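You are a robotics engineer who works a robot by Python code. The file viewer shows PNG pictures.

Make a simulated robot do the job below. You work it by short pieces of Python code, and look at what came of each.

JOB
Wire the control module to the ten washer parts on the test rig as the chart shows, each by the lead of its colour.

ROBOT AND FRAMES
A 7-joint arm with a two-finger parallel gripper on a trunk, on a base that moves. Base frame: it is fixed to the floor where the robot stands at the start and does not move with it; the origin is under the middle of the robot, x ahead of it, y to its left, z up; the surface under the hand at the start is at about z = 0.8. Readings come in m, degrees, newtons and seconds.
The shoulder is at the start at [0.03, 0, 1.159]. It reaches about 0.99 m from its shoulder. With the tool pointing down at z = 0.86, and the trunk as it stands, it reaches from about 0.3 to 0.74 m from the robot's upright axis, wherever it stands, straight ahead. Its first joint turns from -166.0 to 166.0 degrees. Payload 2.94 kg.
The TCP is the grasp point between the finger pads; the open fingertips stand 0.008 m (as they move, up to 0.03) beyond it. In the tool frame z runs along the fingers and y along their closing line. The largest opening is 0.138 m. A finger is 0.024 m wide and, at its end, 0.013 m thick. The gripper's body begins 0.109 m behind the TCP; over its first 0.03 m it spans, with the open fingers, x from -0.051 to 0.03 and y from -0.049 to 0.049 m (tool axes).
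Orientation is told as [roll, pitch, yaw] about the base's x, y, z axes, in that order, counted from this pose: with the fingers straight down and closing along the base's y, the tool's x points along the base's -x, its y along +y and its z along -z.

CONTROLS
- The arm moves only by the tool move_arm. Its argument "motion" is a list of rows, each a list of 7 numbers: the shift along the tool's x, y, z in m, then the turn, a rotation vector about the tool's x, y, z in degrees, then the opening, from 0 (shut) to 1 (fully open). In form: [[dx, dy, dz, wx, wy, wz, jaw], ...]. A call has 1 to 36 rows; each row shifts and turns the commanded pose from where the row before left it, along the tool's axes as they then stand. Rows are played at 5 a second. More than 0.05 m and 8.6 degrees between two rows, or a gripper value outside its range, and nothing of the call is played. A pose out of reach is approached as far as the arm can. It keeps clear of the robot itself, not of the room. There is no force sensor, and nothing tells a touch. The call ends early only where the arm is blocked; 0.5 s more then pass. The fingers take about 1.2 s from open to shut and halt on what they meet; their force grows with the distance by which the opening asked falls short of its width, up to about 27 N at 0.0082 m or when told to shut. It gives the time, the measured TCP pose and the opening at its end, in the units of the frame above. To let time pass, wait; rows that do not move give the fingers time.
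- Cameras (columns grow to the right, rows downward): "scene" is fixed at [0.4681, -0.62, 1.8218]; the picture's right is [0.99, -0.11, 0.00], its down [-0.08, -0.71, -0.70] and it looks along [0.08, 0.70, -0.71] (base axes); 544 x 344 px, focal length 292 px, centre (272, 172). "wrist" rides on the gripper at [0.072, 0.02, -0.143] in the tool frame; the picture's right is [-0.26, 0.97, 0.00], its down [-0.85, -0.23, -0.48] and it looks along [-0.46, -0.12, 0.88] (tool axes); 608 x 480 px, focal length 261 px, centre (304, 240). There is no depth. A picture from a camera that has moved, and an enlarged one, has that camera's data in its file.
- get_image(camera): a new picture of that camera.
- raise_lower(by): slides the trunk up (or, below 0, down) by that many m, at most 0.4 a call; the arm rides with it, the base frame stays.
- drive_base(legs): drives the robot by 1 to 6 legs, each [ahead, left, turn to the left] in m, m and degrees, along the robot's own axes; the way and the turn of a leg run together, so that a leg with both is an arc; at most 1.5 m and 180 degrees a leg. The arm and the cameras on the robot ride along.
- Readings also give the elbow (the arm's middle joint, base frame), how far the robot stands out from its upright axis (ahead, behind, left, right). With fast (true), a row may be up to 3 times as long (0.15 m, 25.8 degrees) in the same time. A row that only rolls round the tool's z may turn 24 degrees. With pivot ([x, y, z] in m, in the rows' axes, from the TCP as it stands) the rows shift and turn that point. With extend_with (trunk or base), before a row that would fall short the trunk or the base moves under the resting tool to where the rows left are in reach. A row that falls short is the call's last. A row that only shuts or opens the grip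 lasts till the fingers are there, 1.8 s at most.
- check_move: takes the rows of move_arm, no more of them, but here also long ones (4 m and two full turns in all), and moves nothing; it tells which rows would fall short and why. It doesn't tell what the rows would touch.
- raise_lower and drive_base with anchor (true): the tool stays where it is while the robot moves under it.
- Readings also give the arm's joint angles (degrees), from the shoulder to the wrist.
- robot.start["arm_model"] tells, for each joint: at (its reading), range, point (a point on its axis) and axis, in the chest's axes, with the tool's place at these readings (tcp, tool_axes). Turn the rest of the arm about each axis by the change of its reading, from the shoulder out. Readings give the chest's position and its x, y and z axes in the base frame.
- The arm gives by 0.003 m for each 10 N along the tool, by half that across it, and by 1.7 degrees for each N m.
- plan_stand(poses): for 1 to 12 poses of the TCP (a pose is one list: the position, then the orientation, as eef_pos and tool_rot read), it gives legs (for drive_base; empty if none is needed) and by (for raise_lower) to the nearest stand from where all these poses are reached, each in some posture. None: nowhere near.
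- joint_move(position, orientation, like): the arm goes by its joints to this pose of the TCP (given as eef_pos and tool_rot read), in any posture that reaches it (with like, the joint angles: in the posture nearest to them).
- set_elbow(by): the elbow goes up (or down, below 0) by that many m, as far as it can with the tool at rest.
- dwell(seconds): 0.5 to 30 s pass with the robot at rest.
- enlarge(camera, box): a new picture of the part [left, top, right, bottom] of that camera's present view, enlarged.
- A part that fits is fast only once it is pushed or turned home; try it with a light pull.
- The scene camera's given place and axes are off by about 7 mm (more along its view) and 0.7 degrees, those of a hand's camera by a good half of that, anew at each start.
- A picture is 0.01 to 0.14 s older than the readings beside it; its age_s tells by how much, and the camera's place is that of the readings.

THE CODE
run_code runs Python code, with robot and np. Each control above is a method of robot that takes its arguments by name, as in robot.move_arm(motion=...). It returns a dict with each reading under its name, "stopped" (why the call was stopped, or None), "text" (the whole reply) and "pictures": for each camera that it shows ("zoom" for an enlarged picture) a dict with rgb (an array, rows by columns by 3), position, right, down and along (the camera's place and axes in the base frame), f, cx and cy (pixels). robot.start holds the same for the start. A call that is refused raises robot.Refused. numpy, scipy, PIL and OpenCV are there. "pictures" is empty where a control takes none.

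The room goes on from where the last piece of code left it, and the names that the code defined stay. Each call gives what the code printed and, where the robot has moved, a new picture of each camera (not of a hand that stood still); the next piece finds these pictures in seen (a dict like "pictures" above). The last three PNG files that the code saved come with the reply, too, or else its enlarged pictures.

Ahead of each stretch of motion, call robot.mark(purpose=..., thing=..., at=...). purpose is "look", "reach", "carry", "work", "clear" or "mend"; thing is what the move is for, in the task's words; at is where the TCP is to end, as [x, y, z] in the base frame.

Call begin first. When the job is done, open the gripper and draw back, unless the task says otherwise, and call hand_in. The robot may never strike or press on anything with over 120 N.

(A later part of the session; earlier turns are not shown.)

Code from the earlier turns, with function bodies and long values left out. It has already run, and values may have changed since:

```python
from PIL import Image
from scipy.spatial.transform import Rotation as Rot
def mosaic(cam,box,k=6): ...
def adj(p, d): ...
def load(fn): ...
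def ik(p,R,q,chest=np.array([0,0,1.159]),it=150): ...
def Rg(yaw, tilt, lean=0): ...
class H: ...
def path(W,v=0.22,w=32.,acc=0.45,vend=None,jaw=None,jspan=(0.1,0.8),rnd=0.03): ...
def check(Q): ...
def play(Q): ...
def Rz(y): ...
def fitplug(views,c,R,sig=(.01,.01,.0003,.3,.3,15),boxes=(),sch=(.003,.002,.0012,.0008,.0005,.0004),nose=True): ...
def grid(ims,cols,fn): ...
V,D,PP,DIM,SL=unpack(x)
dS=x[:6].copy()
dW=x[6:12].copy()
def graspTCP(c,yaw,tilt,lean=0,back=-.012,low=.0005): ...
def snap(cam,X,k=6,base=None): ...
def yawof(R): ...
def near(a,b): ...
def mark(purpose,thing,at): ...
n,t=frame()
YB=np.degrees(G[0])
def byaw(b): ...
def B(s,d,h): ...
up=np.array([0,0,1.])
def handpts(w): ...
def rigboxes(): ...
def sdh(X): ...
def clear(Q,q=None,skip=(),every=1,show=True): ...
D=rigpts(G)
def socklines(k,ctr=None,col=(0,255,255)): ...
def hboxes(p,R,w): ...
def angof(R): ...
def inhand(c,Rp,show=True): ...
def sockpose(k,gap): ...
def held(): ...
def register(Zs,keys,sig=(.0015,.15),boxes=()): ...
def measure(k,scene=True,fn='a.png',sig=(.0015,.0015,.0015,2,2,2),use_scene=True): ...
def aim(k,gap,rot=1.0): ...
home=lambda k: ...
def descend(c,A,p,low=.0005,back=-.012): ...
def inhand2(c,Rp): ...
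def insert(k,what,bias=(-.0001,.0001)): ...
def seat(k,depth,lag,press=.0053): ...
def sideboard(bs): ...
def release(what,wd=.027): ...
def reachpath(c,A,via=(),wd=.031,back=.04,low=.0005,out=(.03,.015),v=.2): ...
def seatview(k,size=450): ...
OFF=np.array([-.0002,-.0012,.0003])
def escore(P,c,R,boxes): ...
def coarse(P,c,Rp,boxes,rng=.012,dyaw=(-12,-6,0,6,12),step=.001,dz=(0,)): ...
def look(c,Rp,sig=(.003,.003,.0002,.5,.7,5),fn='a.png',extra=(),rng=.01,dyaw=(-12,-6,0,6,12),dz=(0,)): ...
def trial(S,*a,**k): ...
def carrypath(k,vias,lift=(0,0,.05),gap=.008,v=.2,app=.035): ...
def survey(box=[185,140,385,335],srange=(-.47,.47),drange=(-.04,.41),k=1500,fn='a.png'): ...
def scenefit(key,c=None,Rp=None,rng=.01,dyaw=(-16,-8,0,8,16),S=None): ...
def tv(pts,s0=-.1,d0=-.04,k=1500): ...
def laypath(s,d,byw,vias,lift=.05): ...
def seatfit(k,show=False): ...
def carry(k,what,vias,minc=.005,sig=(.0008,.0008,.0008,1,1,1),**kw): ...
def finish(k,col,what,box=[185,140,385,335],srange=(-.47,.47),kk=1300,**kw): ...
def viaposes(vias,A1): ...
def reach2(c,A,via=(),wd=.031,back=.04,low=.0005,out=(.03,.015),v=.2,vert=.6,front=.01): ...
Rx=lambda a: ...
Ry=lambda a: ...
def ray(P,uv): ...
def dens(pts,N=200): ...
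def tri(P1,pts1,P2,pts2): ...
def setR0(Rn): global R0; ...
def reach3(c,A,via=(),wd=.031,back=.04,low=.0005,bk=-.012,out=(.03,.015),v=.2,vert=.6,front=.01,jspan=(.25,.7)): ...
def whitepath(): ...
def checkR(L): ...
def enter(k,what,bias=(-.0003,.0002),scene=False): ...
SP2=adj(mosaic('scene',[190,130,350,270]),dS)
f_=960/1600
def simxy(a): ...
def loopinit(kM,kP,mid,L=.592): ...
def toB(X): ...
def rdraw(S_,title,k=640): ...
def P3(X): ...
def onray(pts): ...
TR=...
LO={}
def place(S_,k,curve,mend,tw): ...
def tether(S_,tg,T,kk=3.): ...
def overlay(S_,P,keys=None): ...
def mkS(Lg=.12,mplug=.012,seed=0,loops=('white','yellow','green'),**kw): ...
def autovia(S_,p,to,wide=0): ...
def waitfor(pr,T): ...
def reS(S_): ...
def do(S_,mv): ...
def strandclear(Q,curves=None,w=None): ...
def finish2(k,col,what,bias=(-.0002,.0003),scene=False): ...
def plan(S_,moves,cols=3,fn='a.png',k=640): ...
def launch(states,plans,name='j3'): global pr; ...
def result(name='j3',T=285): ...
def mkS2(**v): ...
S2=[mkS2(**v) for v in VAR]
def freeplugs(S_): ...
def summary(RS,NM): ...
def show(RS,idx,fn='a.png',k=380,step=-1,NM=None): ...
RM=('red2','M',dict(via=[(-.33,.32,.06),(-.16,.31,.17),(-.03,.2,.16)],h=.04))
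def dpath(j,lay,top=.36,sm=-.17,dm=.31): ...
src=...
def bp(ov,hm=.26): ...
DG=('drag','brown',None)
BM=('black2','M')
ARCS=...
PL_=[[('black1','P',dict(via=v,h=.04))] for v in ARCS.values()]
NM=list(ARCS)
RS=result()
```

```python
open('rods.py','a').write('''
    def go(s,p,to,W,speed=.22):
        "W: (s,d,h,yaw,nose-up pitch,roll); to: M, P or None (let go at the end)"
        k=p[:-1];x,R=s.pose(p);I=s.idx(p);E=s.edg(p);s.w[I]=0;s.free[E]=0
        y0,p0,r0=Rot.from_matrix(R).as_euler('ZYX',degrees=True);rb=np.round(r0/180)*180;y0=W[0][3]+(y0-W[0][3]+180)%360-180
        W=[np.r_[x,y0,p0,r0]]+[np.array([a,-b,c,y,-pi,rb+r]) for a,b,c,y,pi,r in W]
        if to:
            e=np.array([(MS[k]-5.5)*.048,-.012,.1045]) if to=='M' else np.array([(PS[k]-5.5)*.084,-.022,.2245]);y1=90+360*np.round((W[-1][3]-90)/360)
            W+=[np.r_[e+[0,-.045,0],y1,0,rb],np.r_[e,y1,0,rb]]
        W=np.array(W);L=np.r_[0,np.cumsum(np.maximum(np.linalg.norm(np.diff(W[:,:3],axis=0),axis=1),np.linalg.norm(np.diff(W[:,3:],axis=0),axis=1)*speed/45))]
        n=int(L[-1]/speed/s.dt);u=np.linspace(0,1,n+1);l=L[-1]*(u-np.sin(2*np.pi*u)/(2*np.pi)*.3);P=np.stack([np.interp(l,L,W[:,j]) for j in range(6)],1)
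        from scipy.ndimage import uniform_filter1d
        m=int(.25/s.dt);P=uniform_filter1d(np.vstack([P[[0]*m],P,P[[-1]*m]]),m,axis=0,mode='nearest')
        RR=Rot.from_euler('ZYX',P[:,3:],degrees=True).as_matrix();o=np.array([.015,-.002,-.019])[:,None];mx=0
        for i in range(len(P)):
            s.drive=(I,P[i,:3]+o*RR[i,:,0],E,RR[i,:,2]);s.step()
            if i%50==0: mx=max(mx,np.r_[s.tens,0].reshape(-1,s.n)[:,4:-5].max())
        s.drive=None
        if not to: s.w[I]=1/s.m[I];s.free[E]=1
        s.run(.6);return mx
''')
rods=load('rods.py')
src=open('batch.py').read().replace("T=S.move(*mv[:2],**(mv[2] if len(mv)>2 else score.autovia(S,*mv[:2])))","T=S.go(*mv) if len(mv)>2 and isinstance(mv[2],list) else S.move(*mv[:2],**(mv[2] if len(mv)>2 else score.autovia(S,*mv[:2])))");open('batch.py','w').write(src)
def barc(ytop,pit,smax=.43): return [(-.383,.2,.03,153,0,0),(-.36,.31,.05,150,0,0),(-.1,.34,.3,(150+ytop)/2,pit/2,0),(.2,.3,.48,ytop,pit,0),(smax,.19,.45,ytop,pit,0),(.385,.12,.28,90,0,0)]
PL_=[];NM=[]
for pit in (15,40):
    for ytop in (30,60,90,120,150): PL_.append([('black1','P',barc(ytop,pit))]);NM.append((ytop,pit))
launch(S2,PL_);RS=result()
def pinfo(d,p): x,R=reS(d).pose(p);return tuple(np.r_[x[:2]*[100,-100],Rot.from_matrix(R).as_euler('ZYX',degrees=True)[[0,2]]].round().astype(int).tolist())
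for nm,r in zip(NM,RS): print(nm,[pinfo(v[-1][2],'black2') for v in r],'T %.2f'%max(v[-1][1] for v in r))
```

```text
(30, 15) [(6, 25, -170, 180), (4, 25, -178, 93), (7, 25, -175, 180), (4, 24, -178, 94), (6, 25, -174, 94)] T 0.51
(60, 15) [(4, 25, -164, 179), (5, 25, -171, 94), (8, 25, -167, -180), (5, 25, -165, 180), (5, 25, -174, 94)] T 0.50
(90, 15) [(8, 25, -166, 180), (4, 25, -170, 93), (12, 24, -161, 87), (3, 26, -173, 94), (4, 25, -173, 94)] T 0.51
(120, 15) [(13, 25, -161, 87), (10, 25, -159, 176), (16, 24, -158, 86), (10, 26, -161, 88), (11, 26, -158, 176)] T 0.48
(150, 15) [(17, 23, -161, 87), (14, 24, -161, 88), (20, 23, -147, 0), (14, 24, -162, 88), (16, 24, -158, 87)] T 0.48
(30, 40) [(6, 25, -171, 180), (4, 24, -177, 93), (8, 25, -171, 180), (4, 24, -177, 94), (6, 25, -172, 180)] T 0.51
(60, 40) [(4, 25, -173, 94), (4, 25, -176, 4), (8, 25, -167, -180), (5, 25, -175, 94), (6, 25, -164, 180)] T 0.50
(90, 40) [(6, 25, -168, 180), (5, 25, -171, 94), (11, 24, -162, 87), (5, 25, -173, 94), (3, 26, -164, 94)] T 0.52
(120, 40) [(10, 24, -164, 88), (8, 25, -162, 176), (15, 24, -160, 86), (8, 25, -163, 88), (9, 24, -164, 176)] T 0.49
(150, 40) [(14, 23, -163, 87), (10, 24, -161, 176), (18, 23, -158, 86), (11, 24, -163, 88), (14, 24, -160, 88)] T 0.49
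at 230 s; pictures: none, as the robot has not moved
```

```python
def barc(smax,dm,hm,ytop=90,pit=35): return [(-.383,.2,.035,153,0,0),(-.36,.31,.05,148,0,0),(-.1,.34,.3,125,pit/2,0),(.2,.3,.48,100,pit,0),(smax,dm,hm,ytop,pit,0),(.39,.12,.28,90,5,0)]
PL_=[];NM=[]
for a in ((.48,.22,.45),(.52,.22,.43),(.52,.26,.43),(.5,.24,.47),(.55,.24,.4)): PL_.append([('black1','P',barc(*a))]);NM.append(a)
launch(S2,PL_);RS=result()
for nm,r in zip(NM,RS): print(nm,[pinfo(v[-1][2],'black2') for v in r],'T %.2f'%max(v[-1][1] for v in r))
c,Rp=PP['black1'];TB=40;A=(yawof(Rp),TB,0)
for tl in (36,38,40,42):
    g=graspTCP(D['P10']-n*(DIM[0]/2-.007),YB,tl);q,e=ik(g,Rg(YB,tl,0),[30,50,0,40,0,60,-40],np.array([0,0,1.029]),it=300);print(tl,q.round(),round(e*1e3,1))
j0=H.jaw;H.jaw=.027/.138
Q,g=reach3(c,A,via=[(B(.05,.2,.32),(40,34,0)),(B(-.25,.27,.24),(72,39,0))],v=.24,vert=.7,front=.02,back=.05)
best,qs=clear(Q[1:]);print(strandclear(Q[3:]),strandclear([(g,A,.031/.138)]));H.jaw=j0
```

```text
(0.48, 0.22, 0.45) [(14, 27, -159, -180), (12, 27, -167, -180), (17, 25, -156, 86), (12, 25, -162, 88), (14, 27, -158, -180)] T 0.50
(0.52, 0.22, 0.43) [(16, 27, -156, -180), (14, 27, -153, 88), (20, 25, -144, 1), (14, 25, -161, 88), (16, 28, -155, -180)] T 0.49
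(0.52, 0.26, 0.43) [(16, 29, -150, 87), (14, 29, -151, 176), (20, 29, -144, 86), (14, 29, -153, 88), (17, 29, -153, -180)] T 0.50
(0.5, 0.24, 0.47) [(18, 29, -149, 87), (16, 28, -151, 176), (20, 28, -142, 1), (16, 28, -157, -180), (18, 29, -152, -180)] T 0.49
(0.55, 0.24, 0.4) [(17, 28, -154, -180), (15, 28, -162, -180), (21, 28, -137, 1), (15, 28, -161, -180), (18, 29, -152, -180)] T 0.49
36 [ 22.  61.   0.  20.  24.  72. -45.] 9.6
38 [ 22.  66.   0.   9.  26.  76. -43.] 2.6
40 [ 23.  59.   0.  24.  29.  68. -48.] 0.0
42 [ 23.  56.   0.  32.  31.  63. -52.] 0.0
clear: finger:19(bootP8,0) body:78(parts,0) table:125(cam,17) cam:170(parts,0) flange:126(parts,0) wrist:140(parts,0) forearm:165(parts,0) | n 18 q_end [ -35.   24.    2.  118.   73.   29. -112.    0.] maxerr 0.0 q7 -112.0 -34.0
{'yellow': '46(finger,15)', 'blue': '72(body,15)', 'green': '105(finger,0)', 'white': '18(finger,15)'} {'yellow': '33(finger,0)', 'blue': '65(body,0)', 'green': '100(body,0)', 'white': '3(body,0)'}
at 230 s; pictures: none, as the robot has not moved
```

```python
TB=41;A=(yawof(Rp),TB,0)
release('orange lead plug in TACHO')
Q,g=reach3(c,A,via=[(B(.05,.2,.32),(40,34,0)),(B(-.26,.28,.24),(72,39,0))],v=.24,vert=.7,front=.02,back=.048)
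best,qs=clear(Q[1:])
mark('reach','black lead plug',g);play(Q)
c,Rp,f=look(c,Rp,extra=[seatfit('P8')],rng=.005,dyaw=(-4,0,4))
```

```text
t 230.4 pos [ 0.7496 -0.0396  1.0507] ang [21.1 29.3 -0.4] off mm [-0.6  1.4 -0.1] deg [ 0.24 -0.05 -0.16] open 0.0269 q [28.4, 43.2, 41.4, 57.6, -18.5, 59.2, -17.9] chest 1.0285 
clear: finger:19(bootP8,0) body:77(parts,0) table:119(cam,17) cam:170(parts,0) flange:126(parts,0) wrist:140(parts,0) forearm:165(parts,0) | n 18 q_end [ -34.   24.    2.  119.   76.   30. -116.    0.] maxerr 0.0 q7 -116.0 -34.0
t 236.9 pos [0.3845 0.4231 0.8795] ang [84.8 41.   0. ] off mm [1.6 1.6 0.2] deg [-0.12 -0.22 -0.14] open 0.0303 q [-25.9, 24.8, 11.9, 118.3, 72.5, 25.9, -113.5] chest 1.0286 
P8 orange right 0.02 up 0.01 out 0.06 [(53, 63)]
plug moved [-0.3 -1.3  0. ] h 6.8 [83.9 -0.5 -0.3] [(60, 73)]
at 237 s; pictures: scene, wrist, a.png
```

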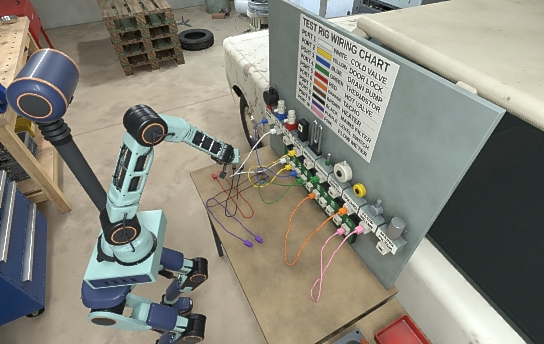

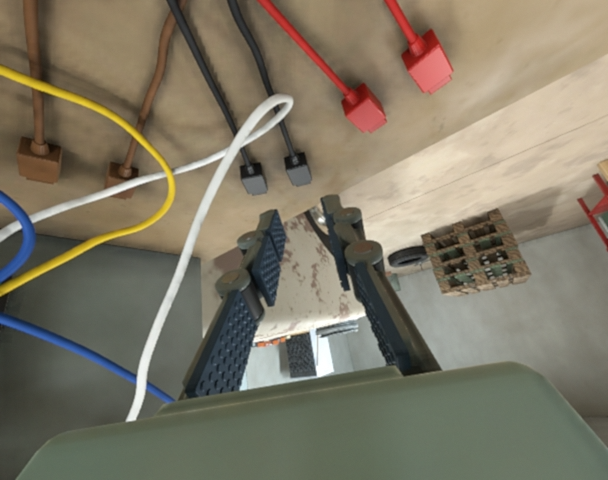

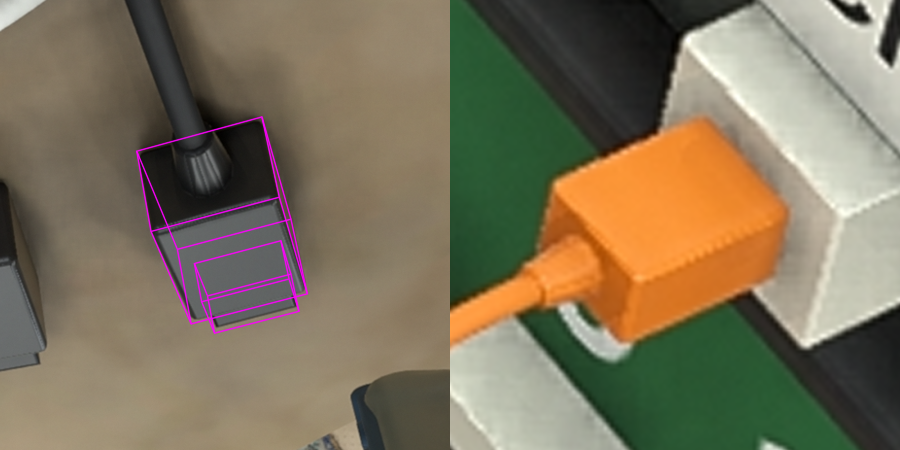

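```python
Wn=adj(seen['wrist'],dW);WB=Wn;wp=np.array(TR['white'])[:,:2]*f_
a=tri(Wn,[(10,230),(60,207),(130,183),(200,163),(250,139),(280,116),(290,101)],SP2,wp[:8]);b=tri(Wn,[(275,99),(250,122),(225,163),(195,230),(160,320),(135,410)],SP2,wp[7:])
print(P3(a).tolist());print(P3(b).tolist())
LO['white']=simxy(dens(np.vstack([[(-.216,.031,.1045),(-.218,.064,.095)],sdh(a[:,:3]),sdh(b[:,:3]),[(-.293,.093,.196),(-.294,.062,.218),(-.294,.041,.2245)]]),150))
print(np.linalg.norm(np.diff(LO['white'],axis=0),axis=1).sum())
c2,R2=PP['black2'];c2,R2,inl=fitplug([snap('wrist',c2)],c2,R2,sig=(.002,.002,.0002,.5,.5,3));print(inl,(Rp.T@(c2-c)*1e3).round(1),yawof(R2)-yawof(Rp))
A=(yawof(Rp),TB,0);g=graspTCP(c,*A)
def plugclear(g,A,w,others):
    X=g+handpts(w)['finger']@Rg(*A).T;out=[]
    for c2,R2 in others:
        Y=(X-c2)@R2;out.append(round(1e3*np.linalg.norm(np.maximum(np.maximum(Y-[.021,.009,.0068],np.array([-.012,-.009,-.0068])-Y),0),axis=1).min(),1))
    return out
print([plugclear(g,A,w,[(c2,R2)]) for w in (.031,.027,.025)],strandclear([(g,A,.026/.138)]))
```

```text
[[-0.232, 0.241, 0.116, 0.0], [-0.237, 0.242, 0.111, 0.0], [-0.247, 0.239, 0.1, 0.0], [-0.339, 0.123, -0.023, 0.0], [-0.298, 0.227, 0.048, 0.0], [-0.313, 0.236, 0.029, 0.0], [-0.314, 0.243, 0.025, 0.001]]
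[[-0.292, 0.249, 0.046, 0.002], [-0.283, 0.243, 0.061, 0.0], [-0.284, 0.226, 0.069, 0.0], [-0.285, 0.201, 0.087, 0.0], [-0.287, 0.168, 0.119, 0.0], [-0.294, 0.13, 0.156, 0.0]]
0.9133712765574569
[(63, 73)] [ -2.1 -37.7  -0.2] -7.832086732087319
[[np.float64(0.0)], [np.float64(0.7)], [np.float64(1.7)]] {'yellow': '36(finger,0)', 'blue': '67(body,0)', 'green': '99(body,0)', 'white': '2(finger,0)'}
at 237 s; pictures: 1124_zoom.png
```

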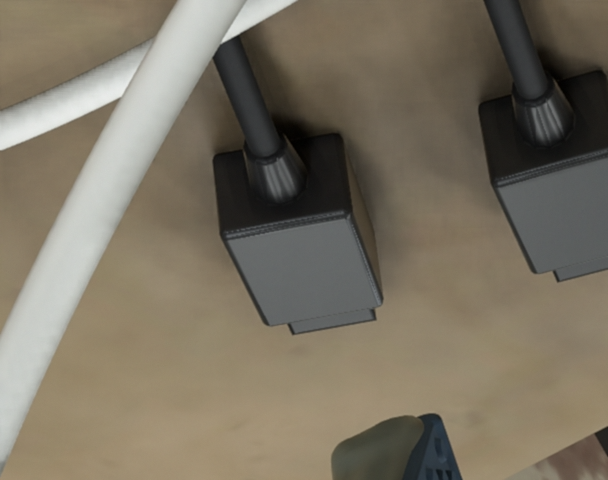

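```python
LO['white']=simxy(dens([(-.216,.031,.1045),(-.218,.064,.095),(-.235,.11,.072),(-.262,.16,.052),(-.295,.205,.034),(-.313,.236,.027),(-.305,.255,.036),(-.287,.25,.053),(-.284,.226,.069),(-.285,.201,.087),(-.287,.168,.119),(-.294,.13,.156),(-.293,.093,.196),(-.294,.062,.218),(-.294,.041,.2245)],150))
def descend2(c,A,p,wd=None,low=.0005,back=-.012,vert=0.):
    g=graspTCP(c,*A,low=low,back=back)-(p-H.p);Rr=Rg(*A);u=-Rr[:,2]*(1-vert)+up*vert
    Q=path([(g+.022*u,A),(g,A)],v=.08,acc=.2,vend=(.008,.03),rnd=.015)
    if wd: Q=[(a,b,wd/.138) for a,b,j in Q]
    best,qs=clear(Q,show=False);assert min(v[0] for v in best.values())>.004,best
    return play(Q+[Q[-1],(Q[-1][0],Q[-1][1],0.)])
descend2(c,A,H.lp,wd=.0245,back=-.0105,vert=.4);inhand2(c,Rp)
def posevias(k,V,gap=.008,app=.035,v=.22,w=40,rnd=None):
    "V: (s,d,h,board yaw,nose-up pitch) of the held plug"
    p1,A1=sockpose(k,gap);W=[]
    for s,d,h,y,pit in V:
        a=np.array([byaw(y),A1[1]+pit,A1[2]]);W.append((B(s,d,h)-Rg(*a)@H.hc,a))
    W+=[(p1-app*n,A1),(p1,A1)]
    return path(W,v=v,w=w,vend=(.012,.045),rnd=rnd or [.02]+[.08]*(len(V)-1)+[.025]),p1
VB=[(-.381,.2,.04,152,0),(-.36,.315,.052,147,0),(-.1,.34,.3,125,15),(.2,.3,.49,100,32),(.52,.225,.45,82,35),(.39,.12,.28,90,5)]
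Q,p1=posevias('P10',VB,v=.24,rnd=[.02,.04,.1,.1,.08,.08,.025]);best,qs=clear(Q,skip=('P10',));print(qs[::3].round())
print(checkR([(p,Rg(*a)) for p,a,j in Q[1::2]+Q[-1:]]));grid([H.hview],1,'a.png')
```

```text
t 239.2 pos [0.3832 0.433  0.8329] ang [83.9 41.   0. ] off mm [3.4 1.9 0.1] deg [-0.23 -0.28  0.06] open 0.0184 q [-25.6, 31.5, 14.0, 118.4, 86.2, 21.9, -128.4] chest 1.0295 
in hand [-0.3  0.1 32.2] prior [-0.   0.4 32.2] yaw,tilt,lean [ 0.1 40.8 -0.5] [(28, 67)]
clear: finger:36(labels,33) body:97(parts,33) table:82(cam,0) cam:177(bootP9,33) flange:152(parts,33) wrist:166(parts,33) forearm:189(parts,33) | n 34 q_end [ 24.  51.  -0.  41.  32.  61. -55.   0.] maxerr 22.4 q7 -135.0 -55.0
[[ -35.   29.    2.  119.   88.   27. -127.    0.]
 [ -40.   12.    1.  139.  103.   24. -135.    0.]
 [ -28.  -12.   -4.  147.   79.   31. -113.   22.]
 [  -6.  -27.   -8.  145.   59.   50.  -98.    0.]
 [  15.  -26.  -11.  133.   58.   68.  -99.    0.]
 [  34.  -15.   -9.  118.   65.   78. -100.    0.]
 [  47.   -3.   -4.  102.   73.   79.  -96.    0.]
 [  52.   14.   -0.   85.   76.   73.  -94.    0.]
 [  51.   33.    0.   60.   74.   65.  -86.    0.]
 [  38.   35.   -1.   61.   54.   61.  -76.    0.]
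 [  26.   43.   -2.   54.   37.   58.  -62.    0.]
 [  24.   51.   -0.   41.   32.   61.  -55.    0.]]
would fall short: row 3, 4, 5, 6, 7, 8, 9, 10, 11, 12, 13, 14, 15 (row 3: the arm would meet the robot's body; short by 0.014 m and 1.0 degrees; another posture of the arm reaches the last pose; with extend_with the robot looks for a place from which the rows are in reach)
at 239 s; pictures: scene, wrist, a.png
```

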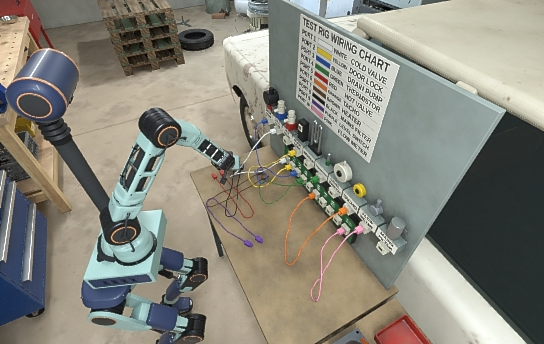

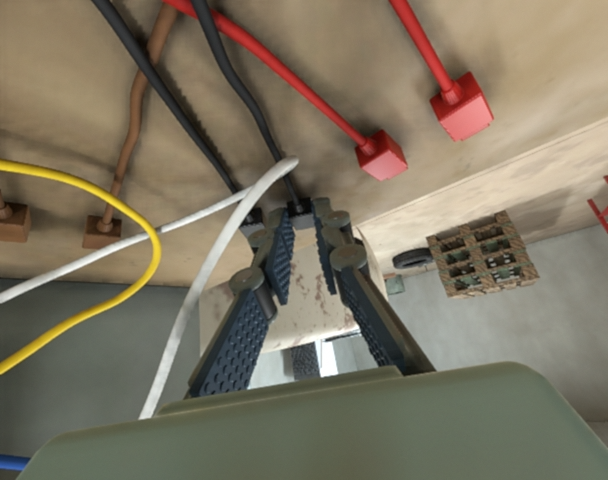

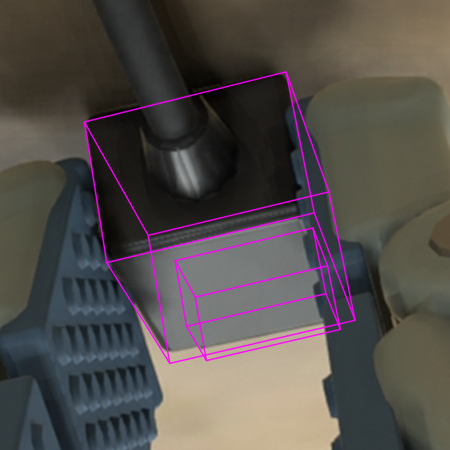

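```python
VB=[(-.381,.2,.04,152,-4),(-.375,.305,.06,150,-22),(-.14,.305,.29,132,-22),(.2,.29,.49,100,15),(.52,.225,.45,82,30),(.39,.12,.28,90,5)]
Q,p1=posevias('P10',VB,v=.24,rnd=[.02,.04,.1,.1,.08,.08,.025]);best,qs=clear(Q,skip=('P10',));print(qs[::3].round())
print(check(Q),strandclear(Q[:10],{'white':toB(LO['white'])}))
launch(S2,[[('black1','P',[v+(0,) for v in VB])]]);RS=result();print([pinfo(v[-1][2],'black2') for v in RS[0]]);show(RS,[0],'a.png')
```

```text
clear: finger:36(labels,33) body:97(parts,33) table:85(cam,0) cam:177(bootP9,33) flange:152(parts,33) wrist:166(parts,33) forearm:189(parts,33) | n 34 q_end [ 24.  51.  -0.  41.  32.  61. -55.   0.] maxerr 0.0 q7 -123.0 -42.0
[[ -36.   29.    3.  118.   85.   26. -123.    0.]
 [ -58.   15.   -9.  121.   27.   29.  -53.    0.]
 [ -44.   -2.   -4.  121.   14.   46.  -42.    0.]
 [ -28.  -11.   -4.  113.   13.   63.  -46.    0.]
 [  -9.  -15.   -8.  106.   22.   72.  -58.    0.]
 [  15.  -11.  -10.   98.   38.   77.  -72.    0.]
 [  37.   -1.   -6.   86.   53.   80.  -78.    0.]
 [  48.   15.   -1.   74.   62.   74.  -80.    0.]
 [  50.   34.    0.   54.   65.   67.  -78.    0.]
 [  38.   35.   -1.   58.   51.   62.  -73.    0.]
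 [  27.   43.   -1.   54.   37.   58.  -62.    0.]
 [  24.   51.   -0.   41.   32.   61.  -55.    0.]]
would fall short: row 7 (row 7: the arm would meet the robot's body; short by 0.024 m and 1.0 degrees; another posture of the arm reaches the last pose; with extend_with the robot looks for a place from which the rows are in reach) {'white': '4(finger,0)'}

[(17, 28, -153, -180), (15, 28, -164, -180), (20, 28, -146, 86), (16, 28, -157, -180), (18, 28, -153, -180)]
at 239 s; pictures: scene, wrist, a.png
```

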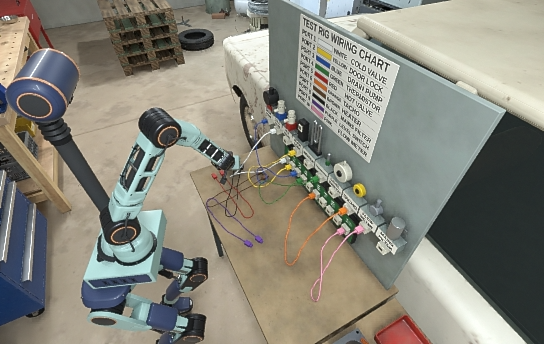

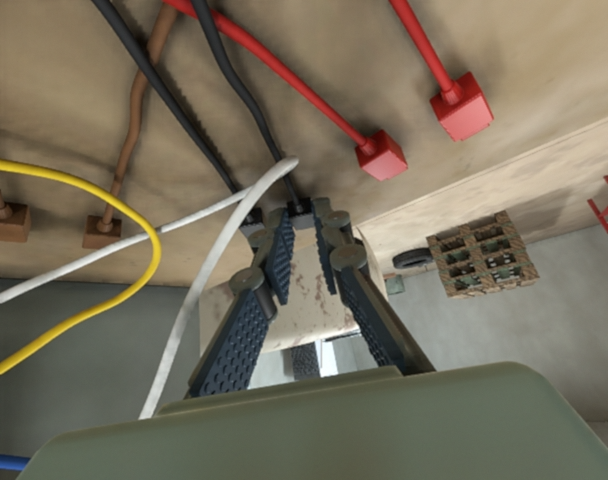

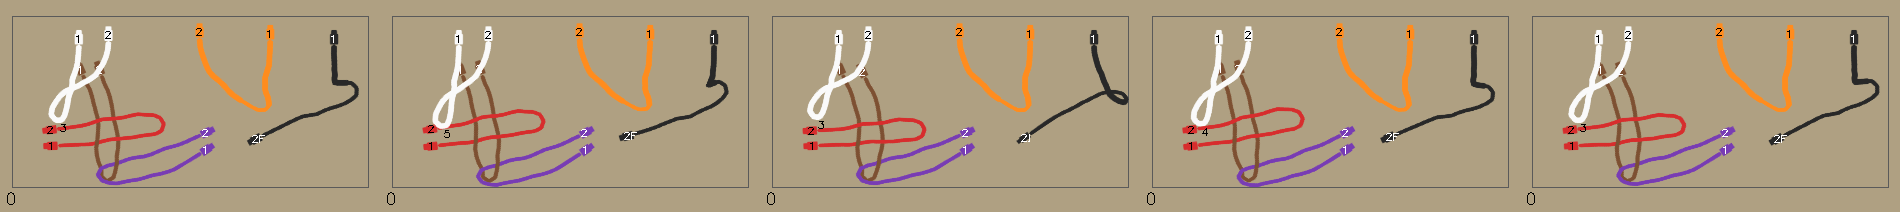

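```python
for first in ([(-.385,.2,.04,152,-5),(-.39,.29,.065,150,-22),(-.17,.27,.28,132,-22)],[(-.385,.2,.04,152,-6),(-.39,.29,.07,150,-28),(-.2,.28,.29,135,-30)],[(-.385,.2,.04,152,-5),(-.4,.285,.065,152,-20),(-.25,.255,.26,140,-20)]):
    VB=first+[(.2,.28,.49,100,12),(.52,.225,.45,82,30),(.39,.12,.28,90,5)]
    Q,p1=posevias('P10',VB,v=.24,rnd=[.02,.04,.1,.1,.08,.08,.025]);best,qs=clear(Q,skip=('P10',));print(qs[:14:2].round())
    print(check(Q),strandclear(Q[:12],{'white':toB(LO['white'])}))
grid([H.hview],1,'a.png')
```

```text
clear: finger:36(labels,33) body:97(parts,33) table:86(cam,0) cam:177(bootP9,33) flange:152(parts,33) wrist:166(parts,33) forearm:189(parts,33) | n 34 q_end [ 24.  51.  -0.  41.  32.  61. -55.   0.] maxerr 0.0 q7 -122.0 -40.0
[[ -36.   29.    3.  118.   84.   26. -122.    0.]
 [ -51.   20.   -6.  117.   45.   26.  -75.    0.]
 [ -55.   10.   -7.  117.   17.   37.  -42.    0.]
 [ -44.    1.   -4.  116.   13.   47.  -40.    0.]
 [ -34.   -4.   -3.  111.   12.   58.  -41.    0.]
 [ -23.   -9.   -4.  106.   15.   66.  -46.    0.]
 [  -9.  -12.   -7.  104.   22.   70.  -56.    0.]]
would fall short: row 8 (row 8: the arm would meet the robot's body; short by 0.035 m and 2.0 degrees; another posture of the arm reaches the last pose; with extend_with the robot looks for a place from which the rows are in reach) {'white': '5(finger,0)'}
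clear: finger:36(labels,34) body:97(parts,34) table:86(cam,0) cam:177(bootP9,34) flange:152(parts,34) wrist:166(parts,34) forearm:189(parts,34) | n 35 q_end [ 24.  51.  -0.  41.  32.  61. -55.   0.] maxerr 0.0 q7 -122.0 -33.0
[[ -36.   29.    3.  118.   84.   26. -122.    0.]
 [ -51.   22.   -7.  115.   44.   27.  -75.    0.]
 [ -60.   16.   -8.  111.   12.   42.  -36.    0.]
 [ -50.    7.   -4.  109.    7.   53.  -33.    0.]
 [ -42.    1.   -3.  104.    6.   65.  -33.    0.]
 [ -32.   -4.   -3.  100.    8.   73.  -38.    0.]
 [ -19.   -9.   -6.   99.   14.   74.  -46.    0.]]
every row is in reach {'white': '5(finger,0)'}
clear: finger:36(labels,34) body:97(parts,34) table:85(cam,0) cam:177(bootP9,34) flange:152(parts,34) wrist:166(parts,34) forearm:189(parts,34) | n 35 q_end [ 24.  51.  -0.  41.  32.  61. -55.   0.] maxerr 0.0 q7 -123.0 -43.0
[[ -36.   29.    3.  118.   84.   26. -123.    0.]
 [ -51.   21.   -6.  117.   46.   26.  -77.    0.]
 [ -54.   11.   -7.  116.   20.   37.  -46.    0.]
 [ -45.    3.   -3.  112.   15.   49.  -43.    0.]
 [ -35.   -3.   -3.  107.   15.   58.  -45.    0.]
 [ -24.   -9.   -5.  107.   20.   63.  -50.    0.]
 [ -11.  -12.   -7.  105.   26.   67.  -58.    0.]]
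every row is in reach {'white': '5(finger,0)'}
at 239 s; pictures: scene, wrist, a.png
```

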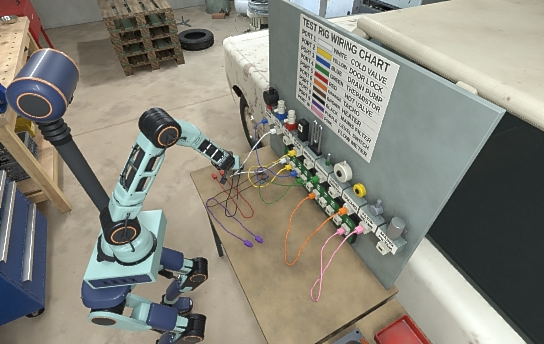

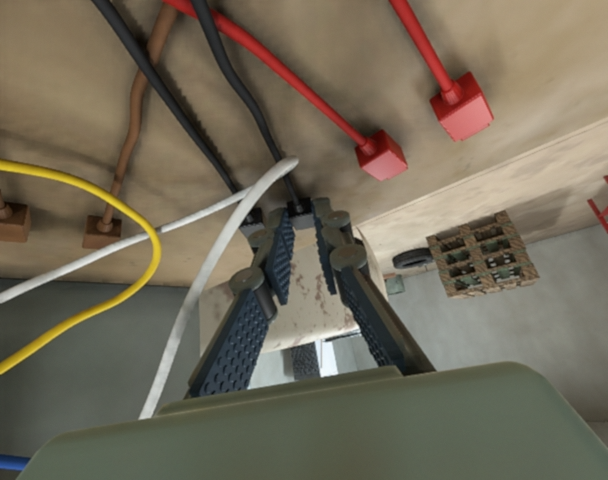

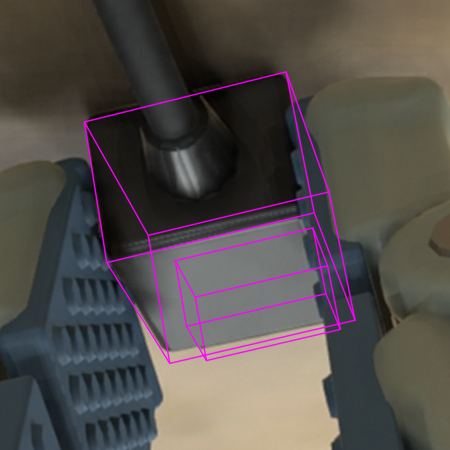

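```python
VB=[(-.385,.2,.04,152,-6),(-.39,.295,.07,150,-28),(-.2,.285,.29,135,-30),(.2,.28,.49,100,12),(.52,.225,.45,82,30),(.39,.12,.28,90,5)]
Q,p1=posevias('P10',VB,v=.24,rnd=[.02,.04,.1,.1,.08,.08,.025]);best,qs=clear(Q,skip=('P10',));print(check(Q))
def simW(Q,cut=4):
    W=[]
    for p,a,j in Q[:len(Q)-cut]:
        R=Rg(*a);x=sdh((p+OFF+R@H.hc)[None])[0];e=Rot.from_matrix(Rz(90-YB)@R@H.hR).as_euler('ZYX',degrees=True)
        W.append((*x,near(e[0],W[-1][3] if W else 90),-e[1],e[2]))
    return W
launch(S2,[[('black1','P',simW(Q))]]);RS=result();print([pinfo(v[-1][2],'black2') for v in RS[0]],[v[-1][1] for v in RS[0]]);show(RS,[0],'a.png')
```

```text
clear: finger:36(labels,34) body:97(parts,34) table:86(cam,0) cam:177(bootP9,34) flange:152(parts,34) wrist:166(parts,34) forearm:189(parts,34) | n 35 q_end [ 24.  51.  -0.  41.  32.  61. -55.   0.] maxerr 0.0 q7 -122.0 -32.0
would fall short: row 10 (row 10: the arm would meet the robot's body; short by 0.046 m and 3.0 degrees; another posture of the arm reaches the last pose; with extend_with the robot looks for a place from which the rows are in reach)

[(15, 28, -155, -180), (13, 28, -164, -180), (17, 28, -149, 86), (13, 28, -162, -180), (15, 28, -155, -180)] [np.float64(0.3463412223283341), np.float64(0.5067985104942452), np.float64(0.28616528557600246), np.float64(0.43907594495082136), np.float64(0.3927511899617402)]
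at 239 s; pictures: scene, wrist, a.png
```

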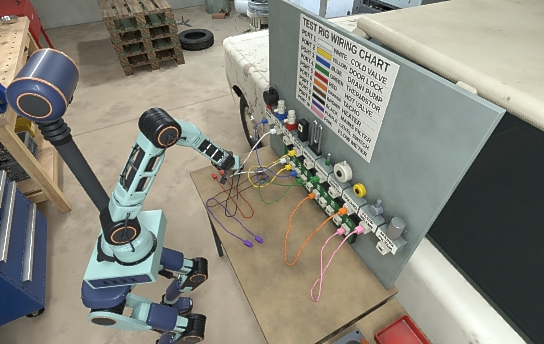

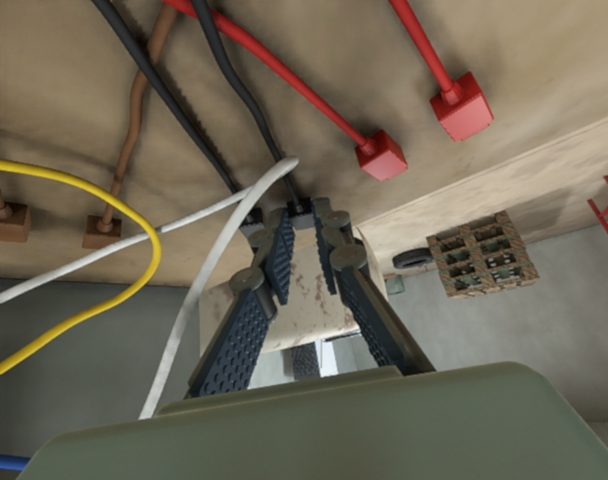

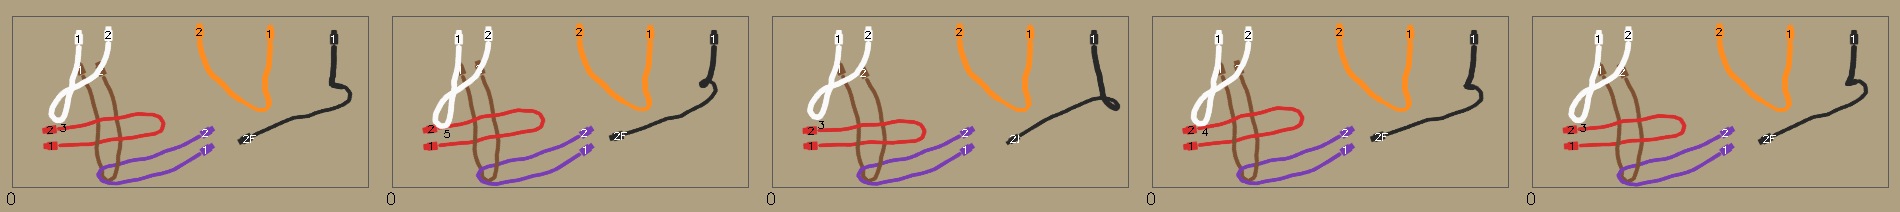

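```python
def chk(Q):
    t_=check(Q);return t_[:160]
VB=[(-.385,.2,.04,152,-6),(-.39,.295,.07,150,-26),(-.24,.225,.29,137,-33),(0,.175,.42,115,-28),(.28,.21,.48,95,-3),(.52,.24,.45,82,27),(.39,.12,.28,90,5)]
Q,p1=posevias('P10',VB,v=.24,rnd=[.02,.04,.08,.1,.1,.08,.08,.025]);best,qs=clear(Q,skip=('P10',));print(qs[::2,:7].round().astype(int).tolist());print(len(Q),chk(Q))
launch(S2,[[('black1','P',simW(Q))]]);RS=result();print([pinfo(v[-1][2],'black2') for v in RS[0]],[round(v[-1][1],2) for v in RS[0]]);show(RS,[0],'a.png')
```

```text
clear: finger:36(labels,35) body:97(parts,35) table:85(cam,0) cam:177(bootP9,35) flange:152(parts,35) wrist:166(parts,35) forearm:189(parts,35) | n 36 q_end [ 24.  51.  -0.  41.  32.  61. -55.   0.] maxerr 0.0 q7 -122.0 -32.0
[[-36, 29, 3, 118, 84, 26, -122], [-50, 22, -6, 115, 45, 27, -76], [-60, 15, -8, 111, 13, 41, -36], [-50, 11, -4, 103, 7, 56, -33], [-42, 10, -2, 91, 5, 71, -32], [-34, 10, -2, 80, 5, 82, -33], [-24, 11, -2, 71, 6, 89, -36], [-13, 15, -2, 59, 8, 96, -37], [-1, 18, -1, 50, 12, 98, -40], [12, 18, -1, 49, 19, 95, -45], [25, 21, 0, 45, 27, 92, -49], [36, 25, 1, 45, 36, 86, -54], [45, 29, 1, 48, 48, 77, -64], [50, 36, 2, 48, 58, 69, -73], [42, 35, 0, 56, 53, 64, -73], [34, 36, 0, 59, 44, 60, -69], [27, 43, -1, 53, 36, 58, -61], [24, 49, -1, 44, 33, 60, -56]]
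36 every row is in reach

[(14, 26, -160, -180), (12, 26, -170, -180), (17, 26, -162, -180), (12, 26, -165, -180), (14, 26, -161, -180)] [np.float64(0.34), np.float64(0.48), np.float64(0.3), np.float64(0.45), np.float64(0.38)]
at 239 s; pictures: scene, wrist, a.png
```

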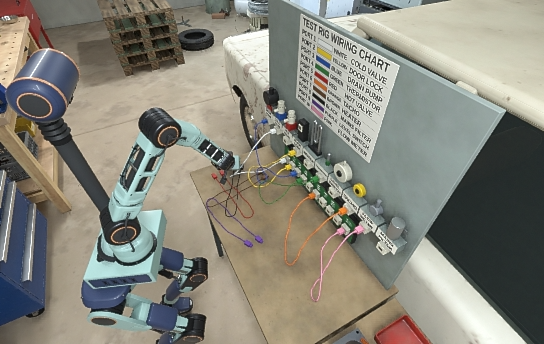

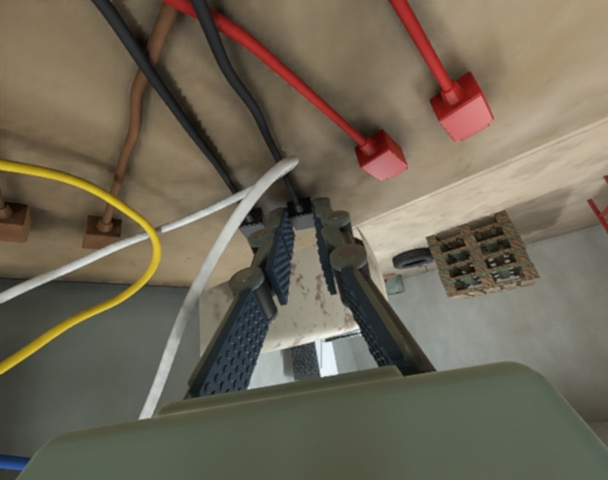

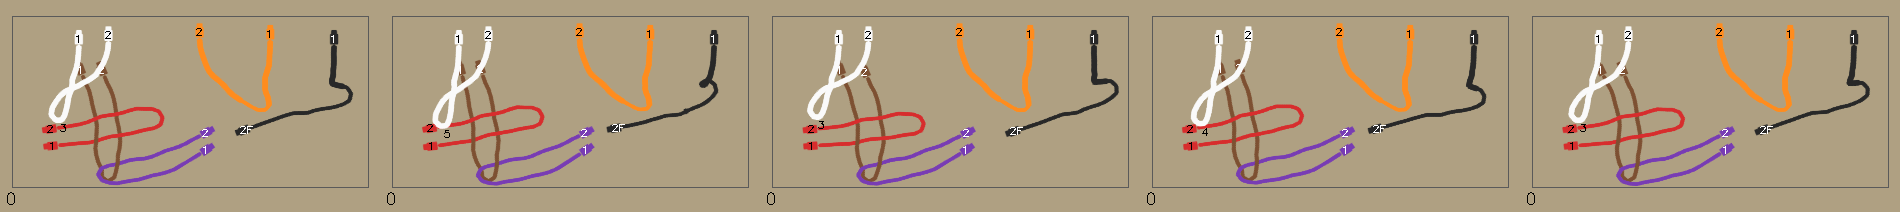

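```python
mark('carry','black lead plug to MAINS FILTER',p1);play(Q)
e,ea=measure('P10',sig=(.0008,.0008,.0008,1,1,1),fn='b.png')
im=survey(k=1800,srange=(-.47,.5))
```

```text
t 246.9 pos [ 0.7894 -0.204   1.05  ] ang [21.3 40.8 -0.5] off mm [-0.3 -0.5 -0.7] deg [-0.03 -0.09 -0.28] open 0.0181 q [11.5, 53.5, -36.4, 41.6, 63.7, 68.7, -62.5] chest 1.0281 
wrist reg [-0.09 -0.03  0.11 -0.07 -0.04  0.01] {'P10': 5, 'M9': 24, 'M8': 24}
scene reg [-0.    0.13  0.07] {'P10': 5}
nose: right -0.84 up -0.77 gap 8.47 mm; yaw,pitch,roll [-0.3  0.1 -0.1] [(27, 67), (5, 79)] hand [ 0.1  0.1 32.7] moved [ 0.3 -0.   0.5] [ 0.1 41.1 -0.5] off [-1.2 -0.3  0.2]
at 247 s; pictures: scene, wrist, b.png, a.png
```

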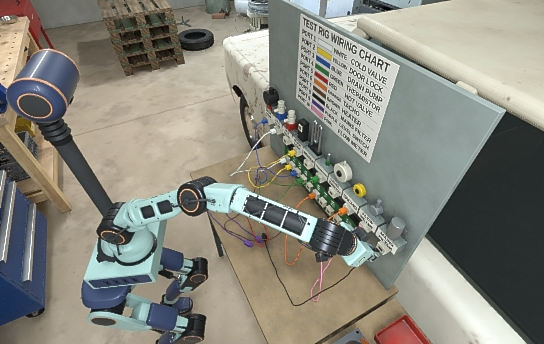

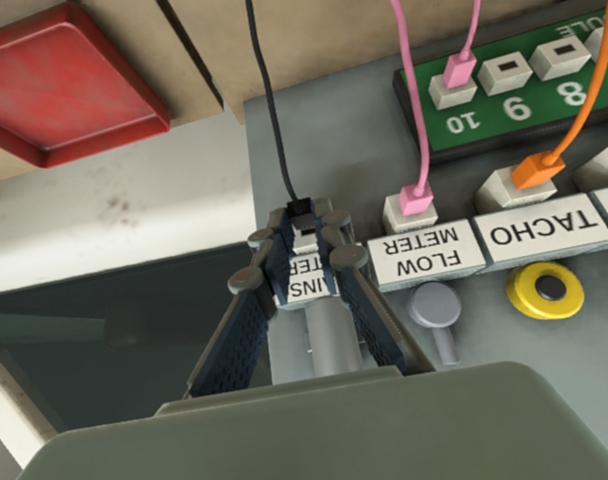

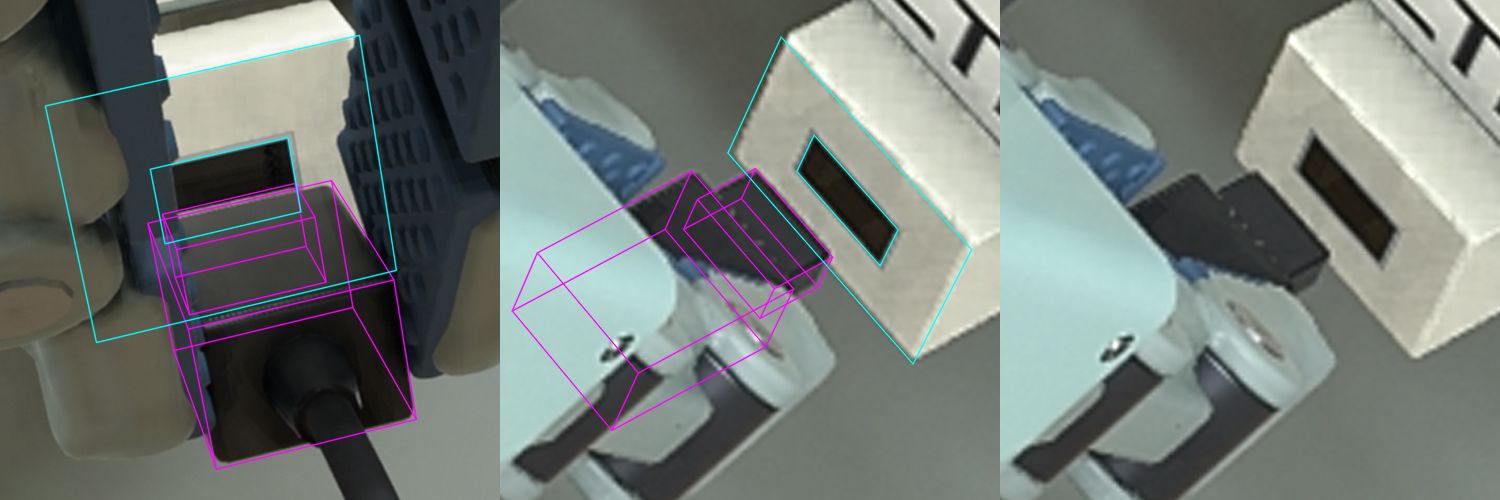

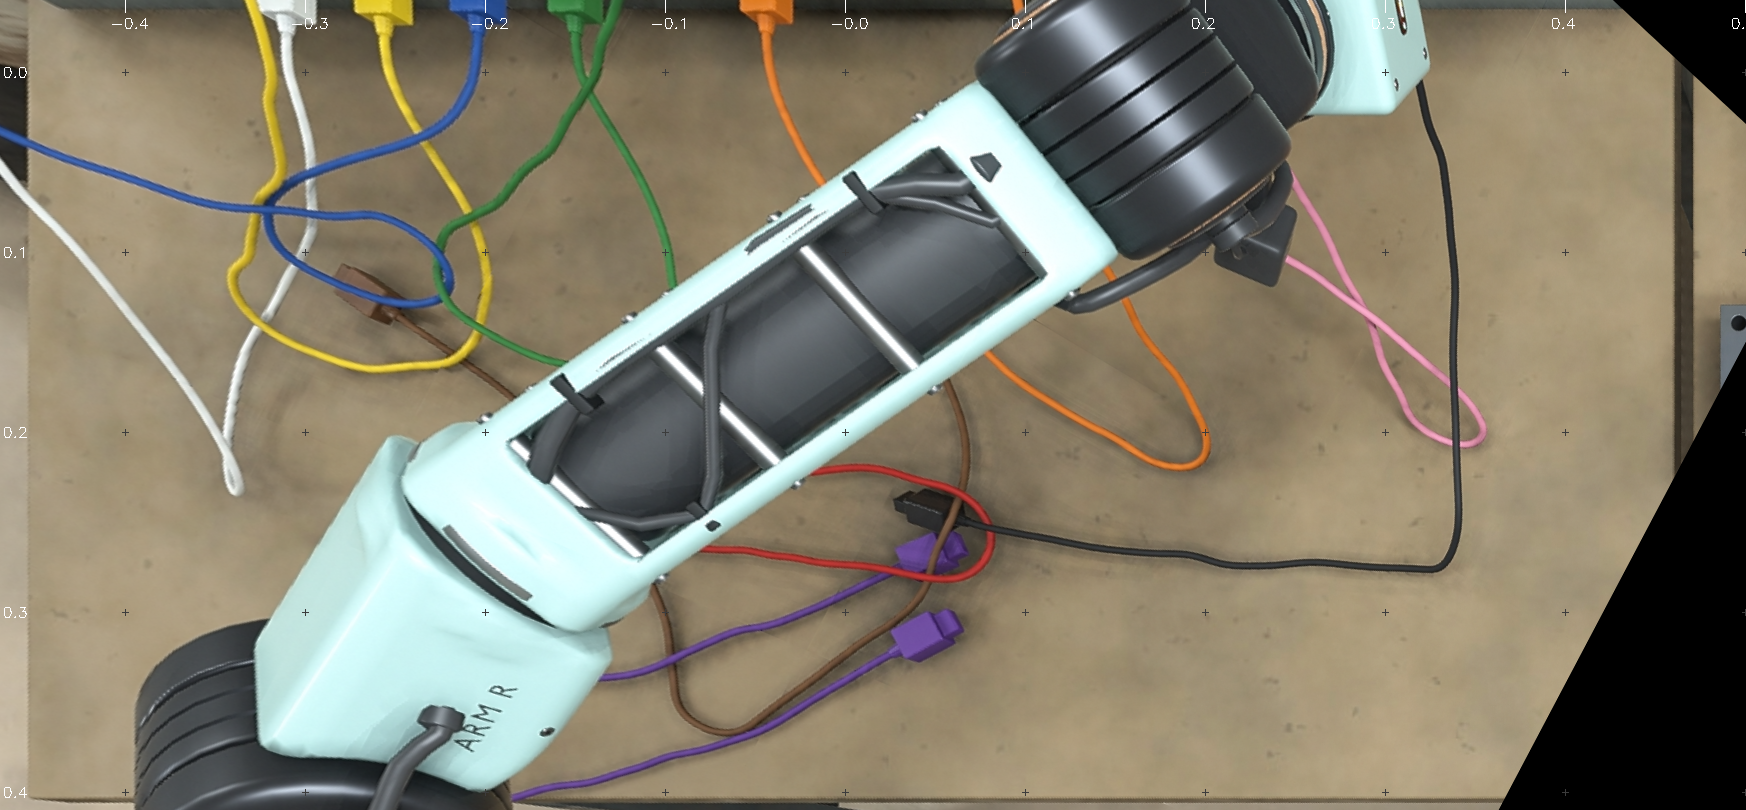

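```python
finish2('P10','black','black lead plug into MAINS FILTER',bias=(-.0001,.0002))
a=np.array(Image.open('a.png'));Image.fromarray(a).save('b.png')
SN=adj(mosaic('scene',[205,150,325,290]),dS);Image.fromarray(SN['rgb']).resize((1440,1680),Image.LANCZOS).save('a.png')
```

```text
t 248.3 pos [ 0.8027 -0.1998  1.0509] ang [21.6 40.9 -0.4] off mm [-3.4 -1.4  0.6] deg [-0.23  0.48  0.05] open 0.0181 q [13.3, 57.0, -36.2, 33.7, 63.2, 71.0, -58.6] chest 1.0281 
wrist reg [-0.72  1.17 -0.52  0.01 -0.02 -0.02] {'M9': 24, 'M8': 24}
nose: right -0.19 up -0.34 gap -2.43 mm; yaw,pitch,roll [0.6 0.8 0.1] [(26, 67)] hand [ 0.1  0.1 32.8] moved [0. 0. 0.] [-0.2 41.3 -0.5] off [-3.7 -1.7  0.1]
  lag 2.8
t 250.2 pos [ 0.8052 -0.1988  1.0509] ang [21.6 40.9 -0.4] off mm [ 1.3 -1.4  1.5] deg [-0.08  0.11  0.15] open 0.0181 q [13.8, 58.0, -35.8, 31.4, 63.1, 71.1, -57.4] chest 1.028 
wrist reg [-0.36 -0.14 -1.02 -0.03 -0.03  0.01] {'M9': 13, 'M8': 12}
scene reg [0. 0. 0.] {}
nose: right 0.57 up -1.24 gap -9.66 mm; yaw,pitch,roll [0.9 0.6 0.1] [(28, 67)] hand [ 0.1  0.2 32.8] moved [ 0.   0.1 -0. ] [-0.6 41.4 -0.6] off [ 0.8 -0.9 -0.9]
  pull lag -1.6
at 250 s; pictures: scene, wrist, b.png, a.png
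```

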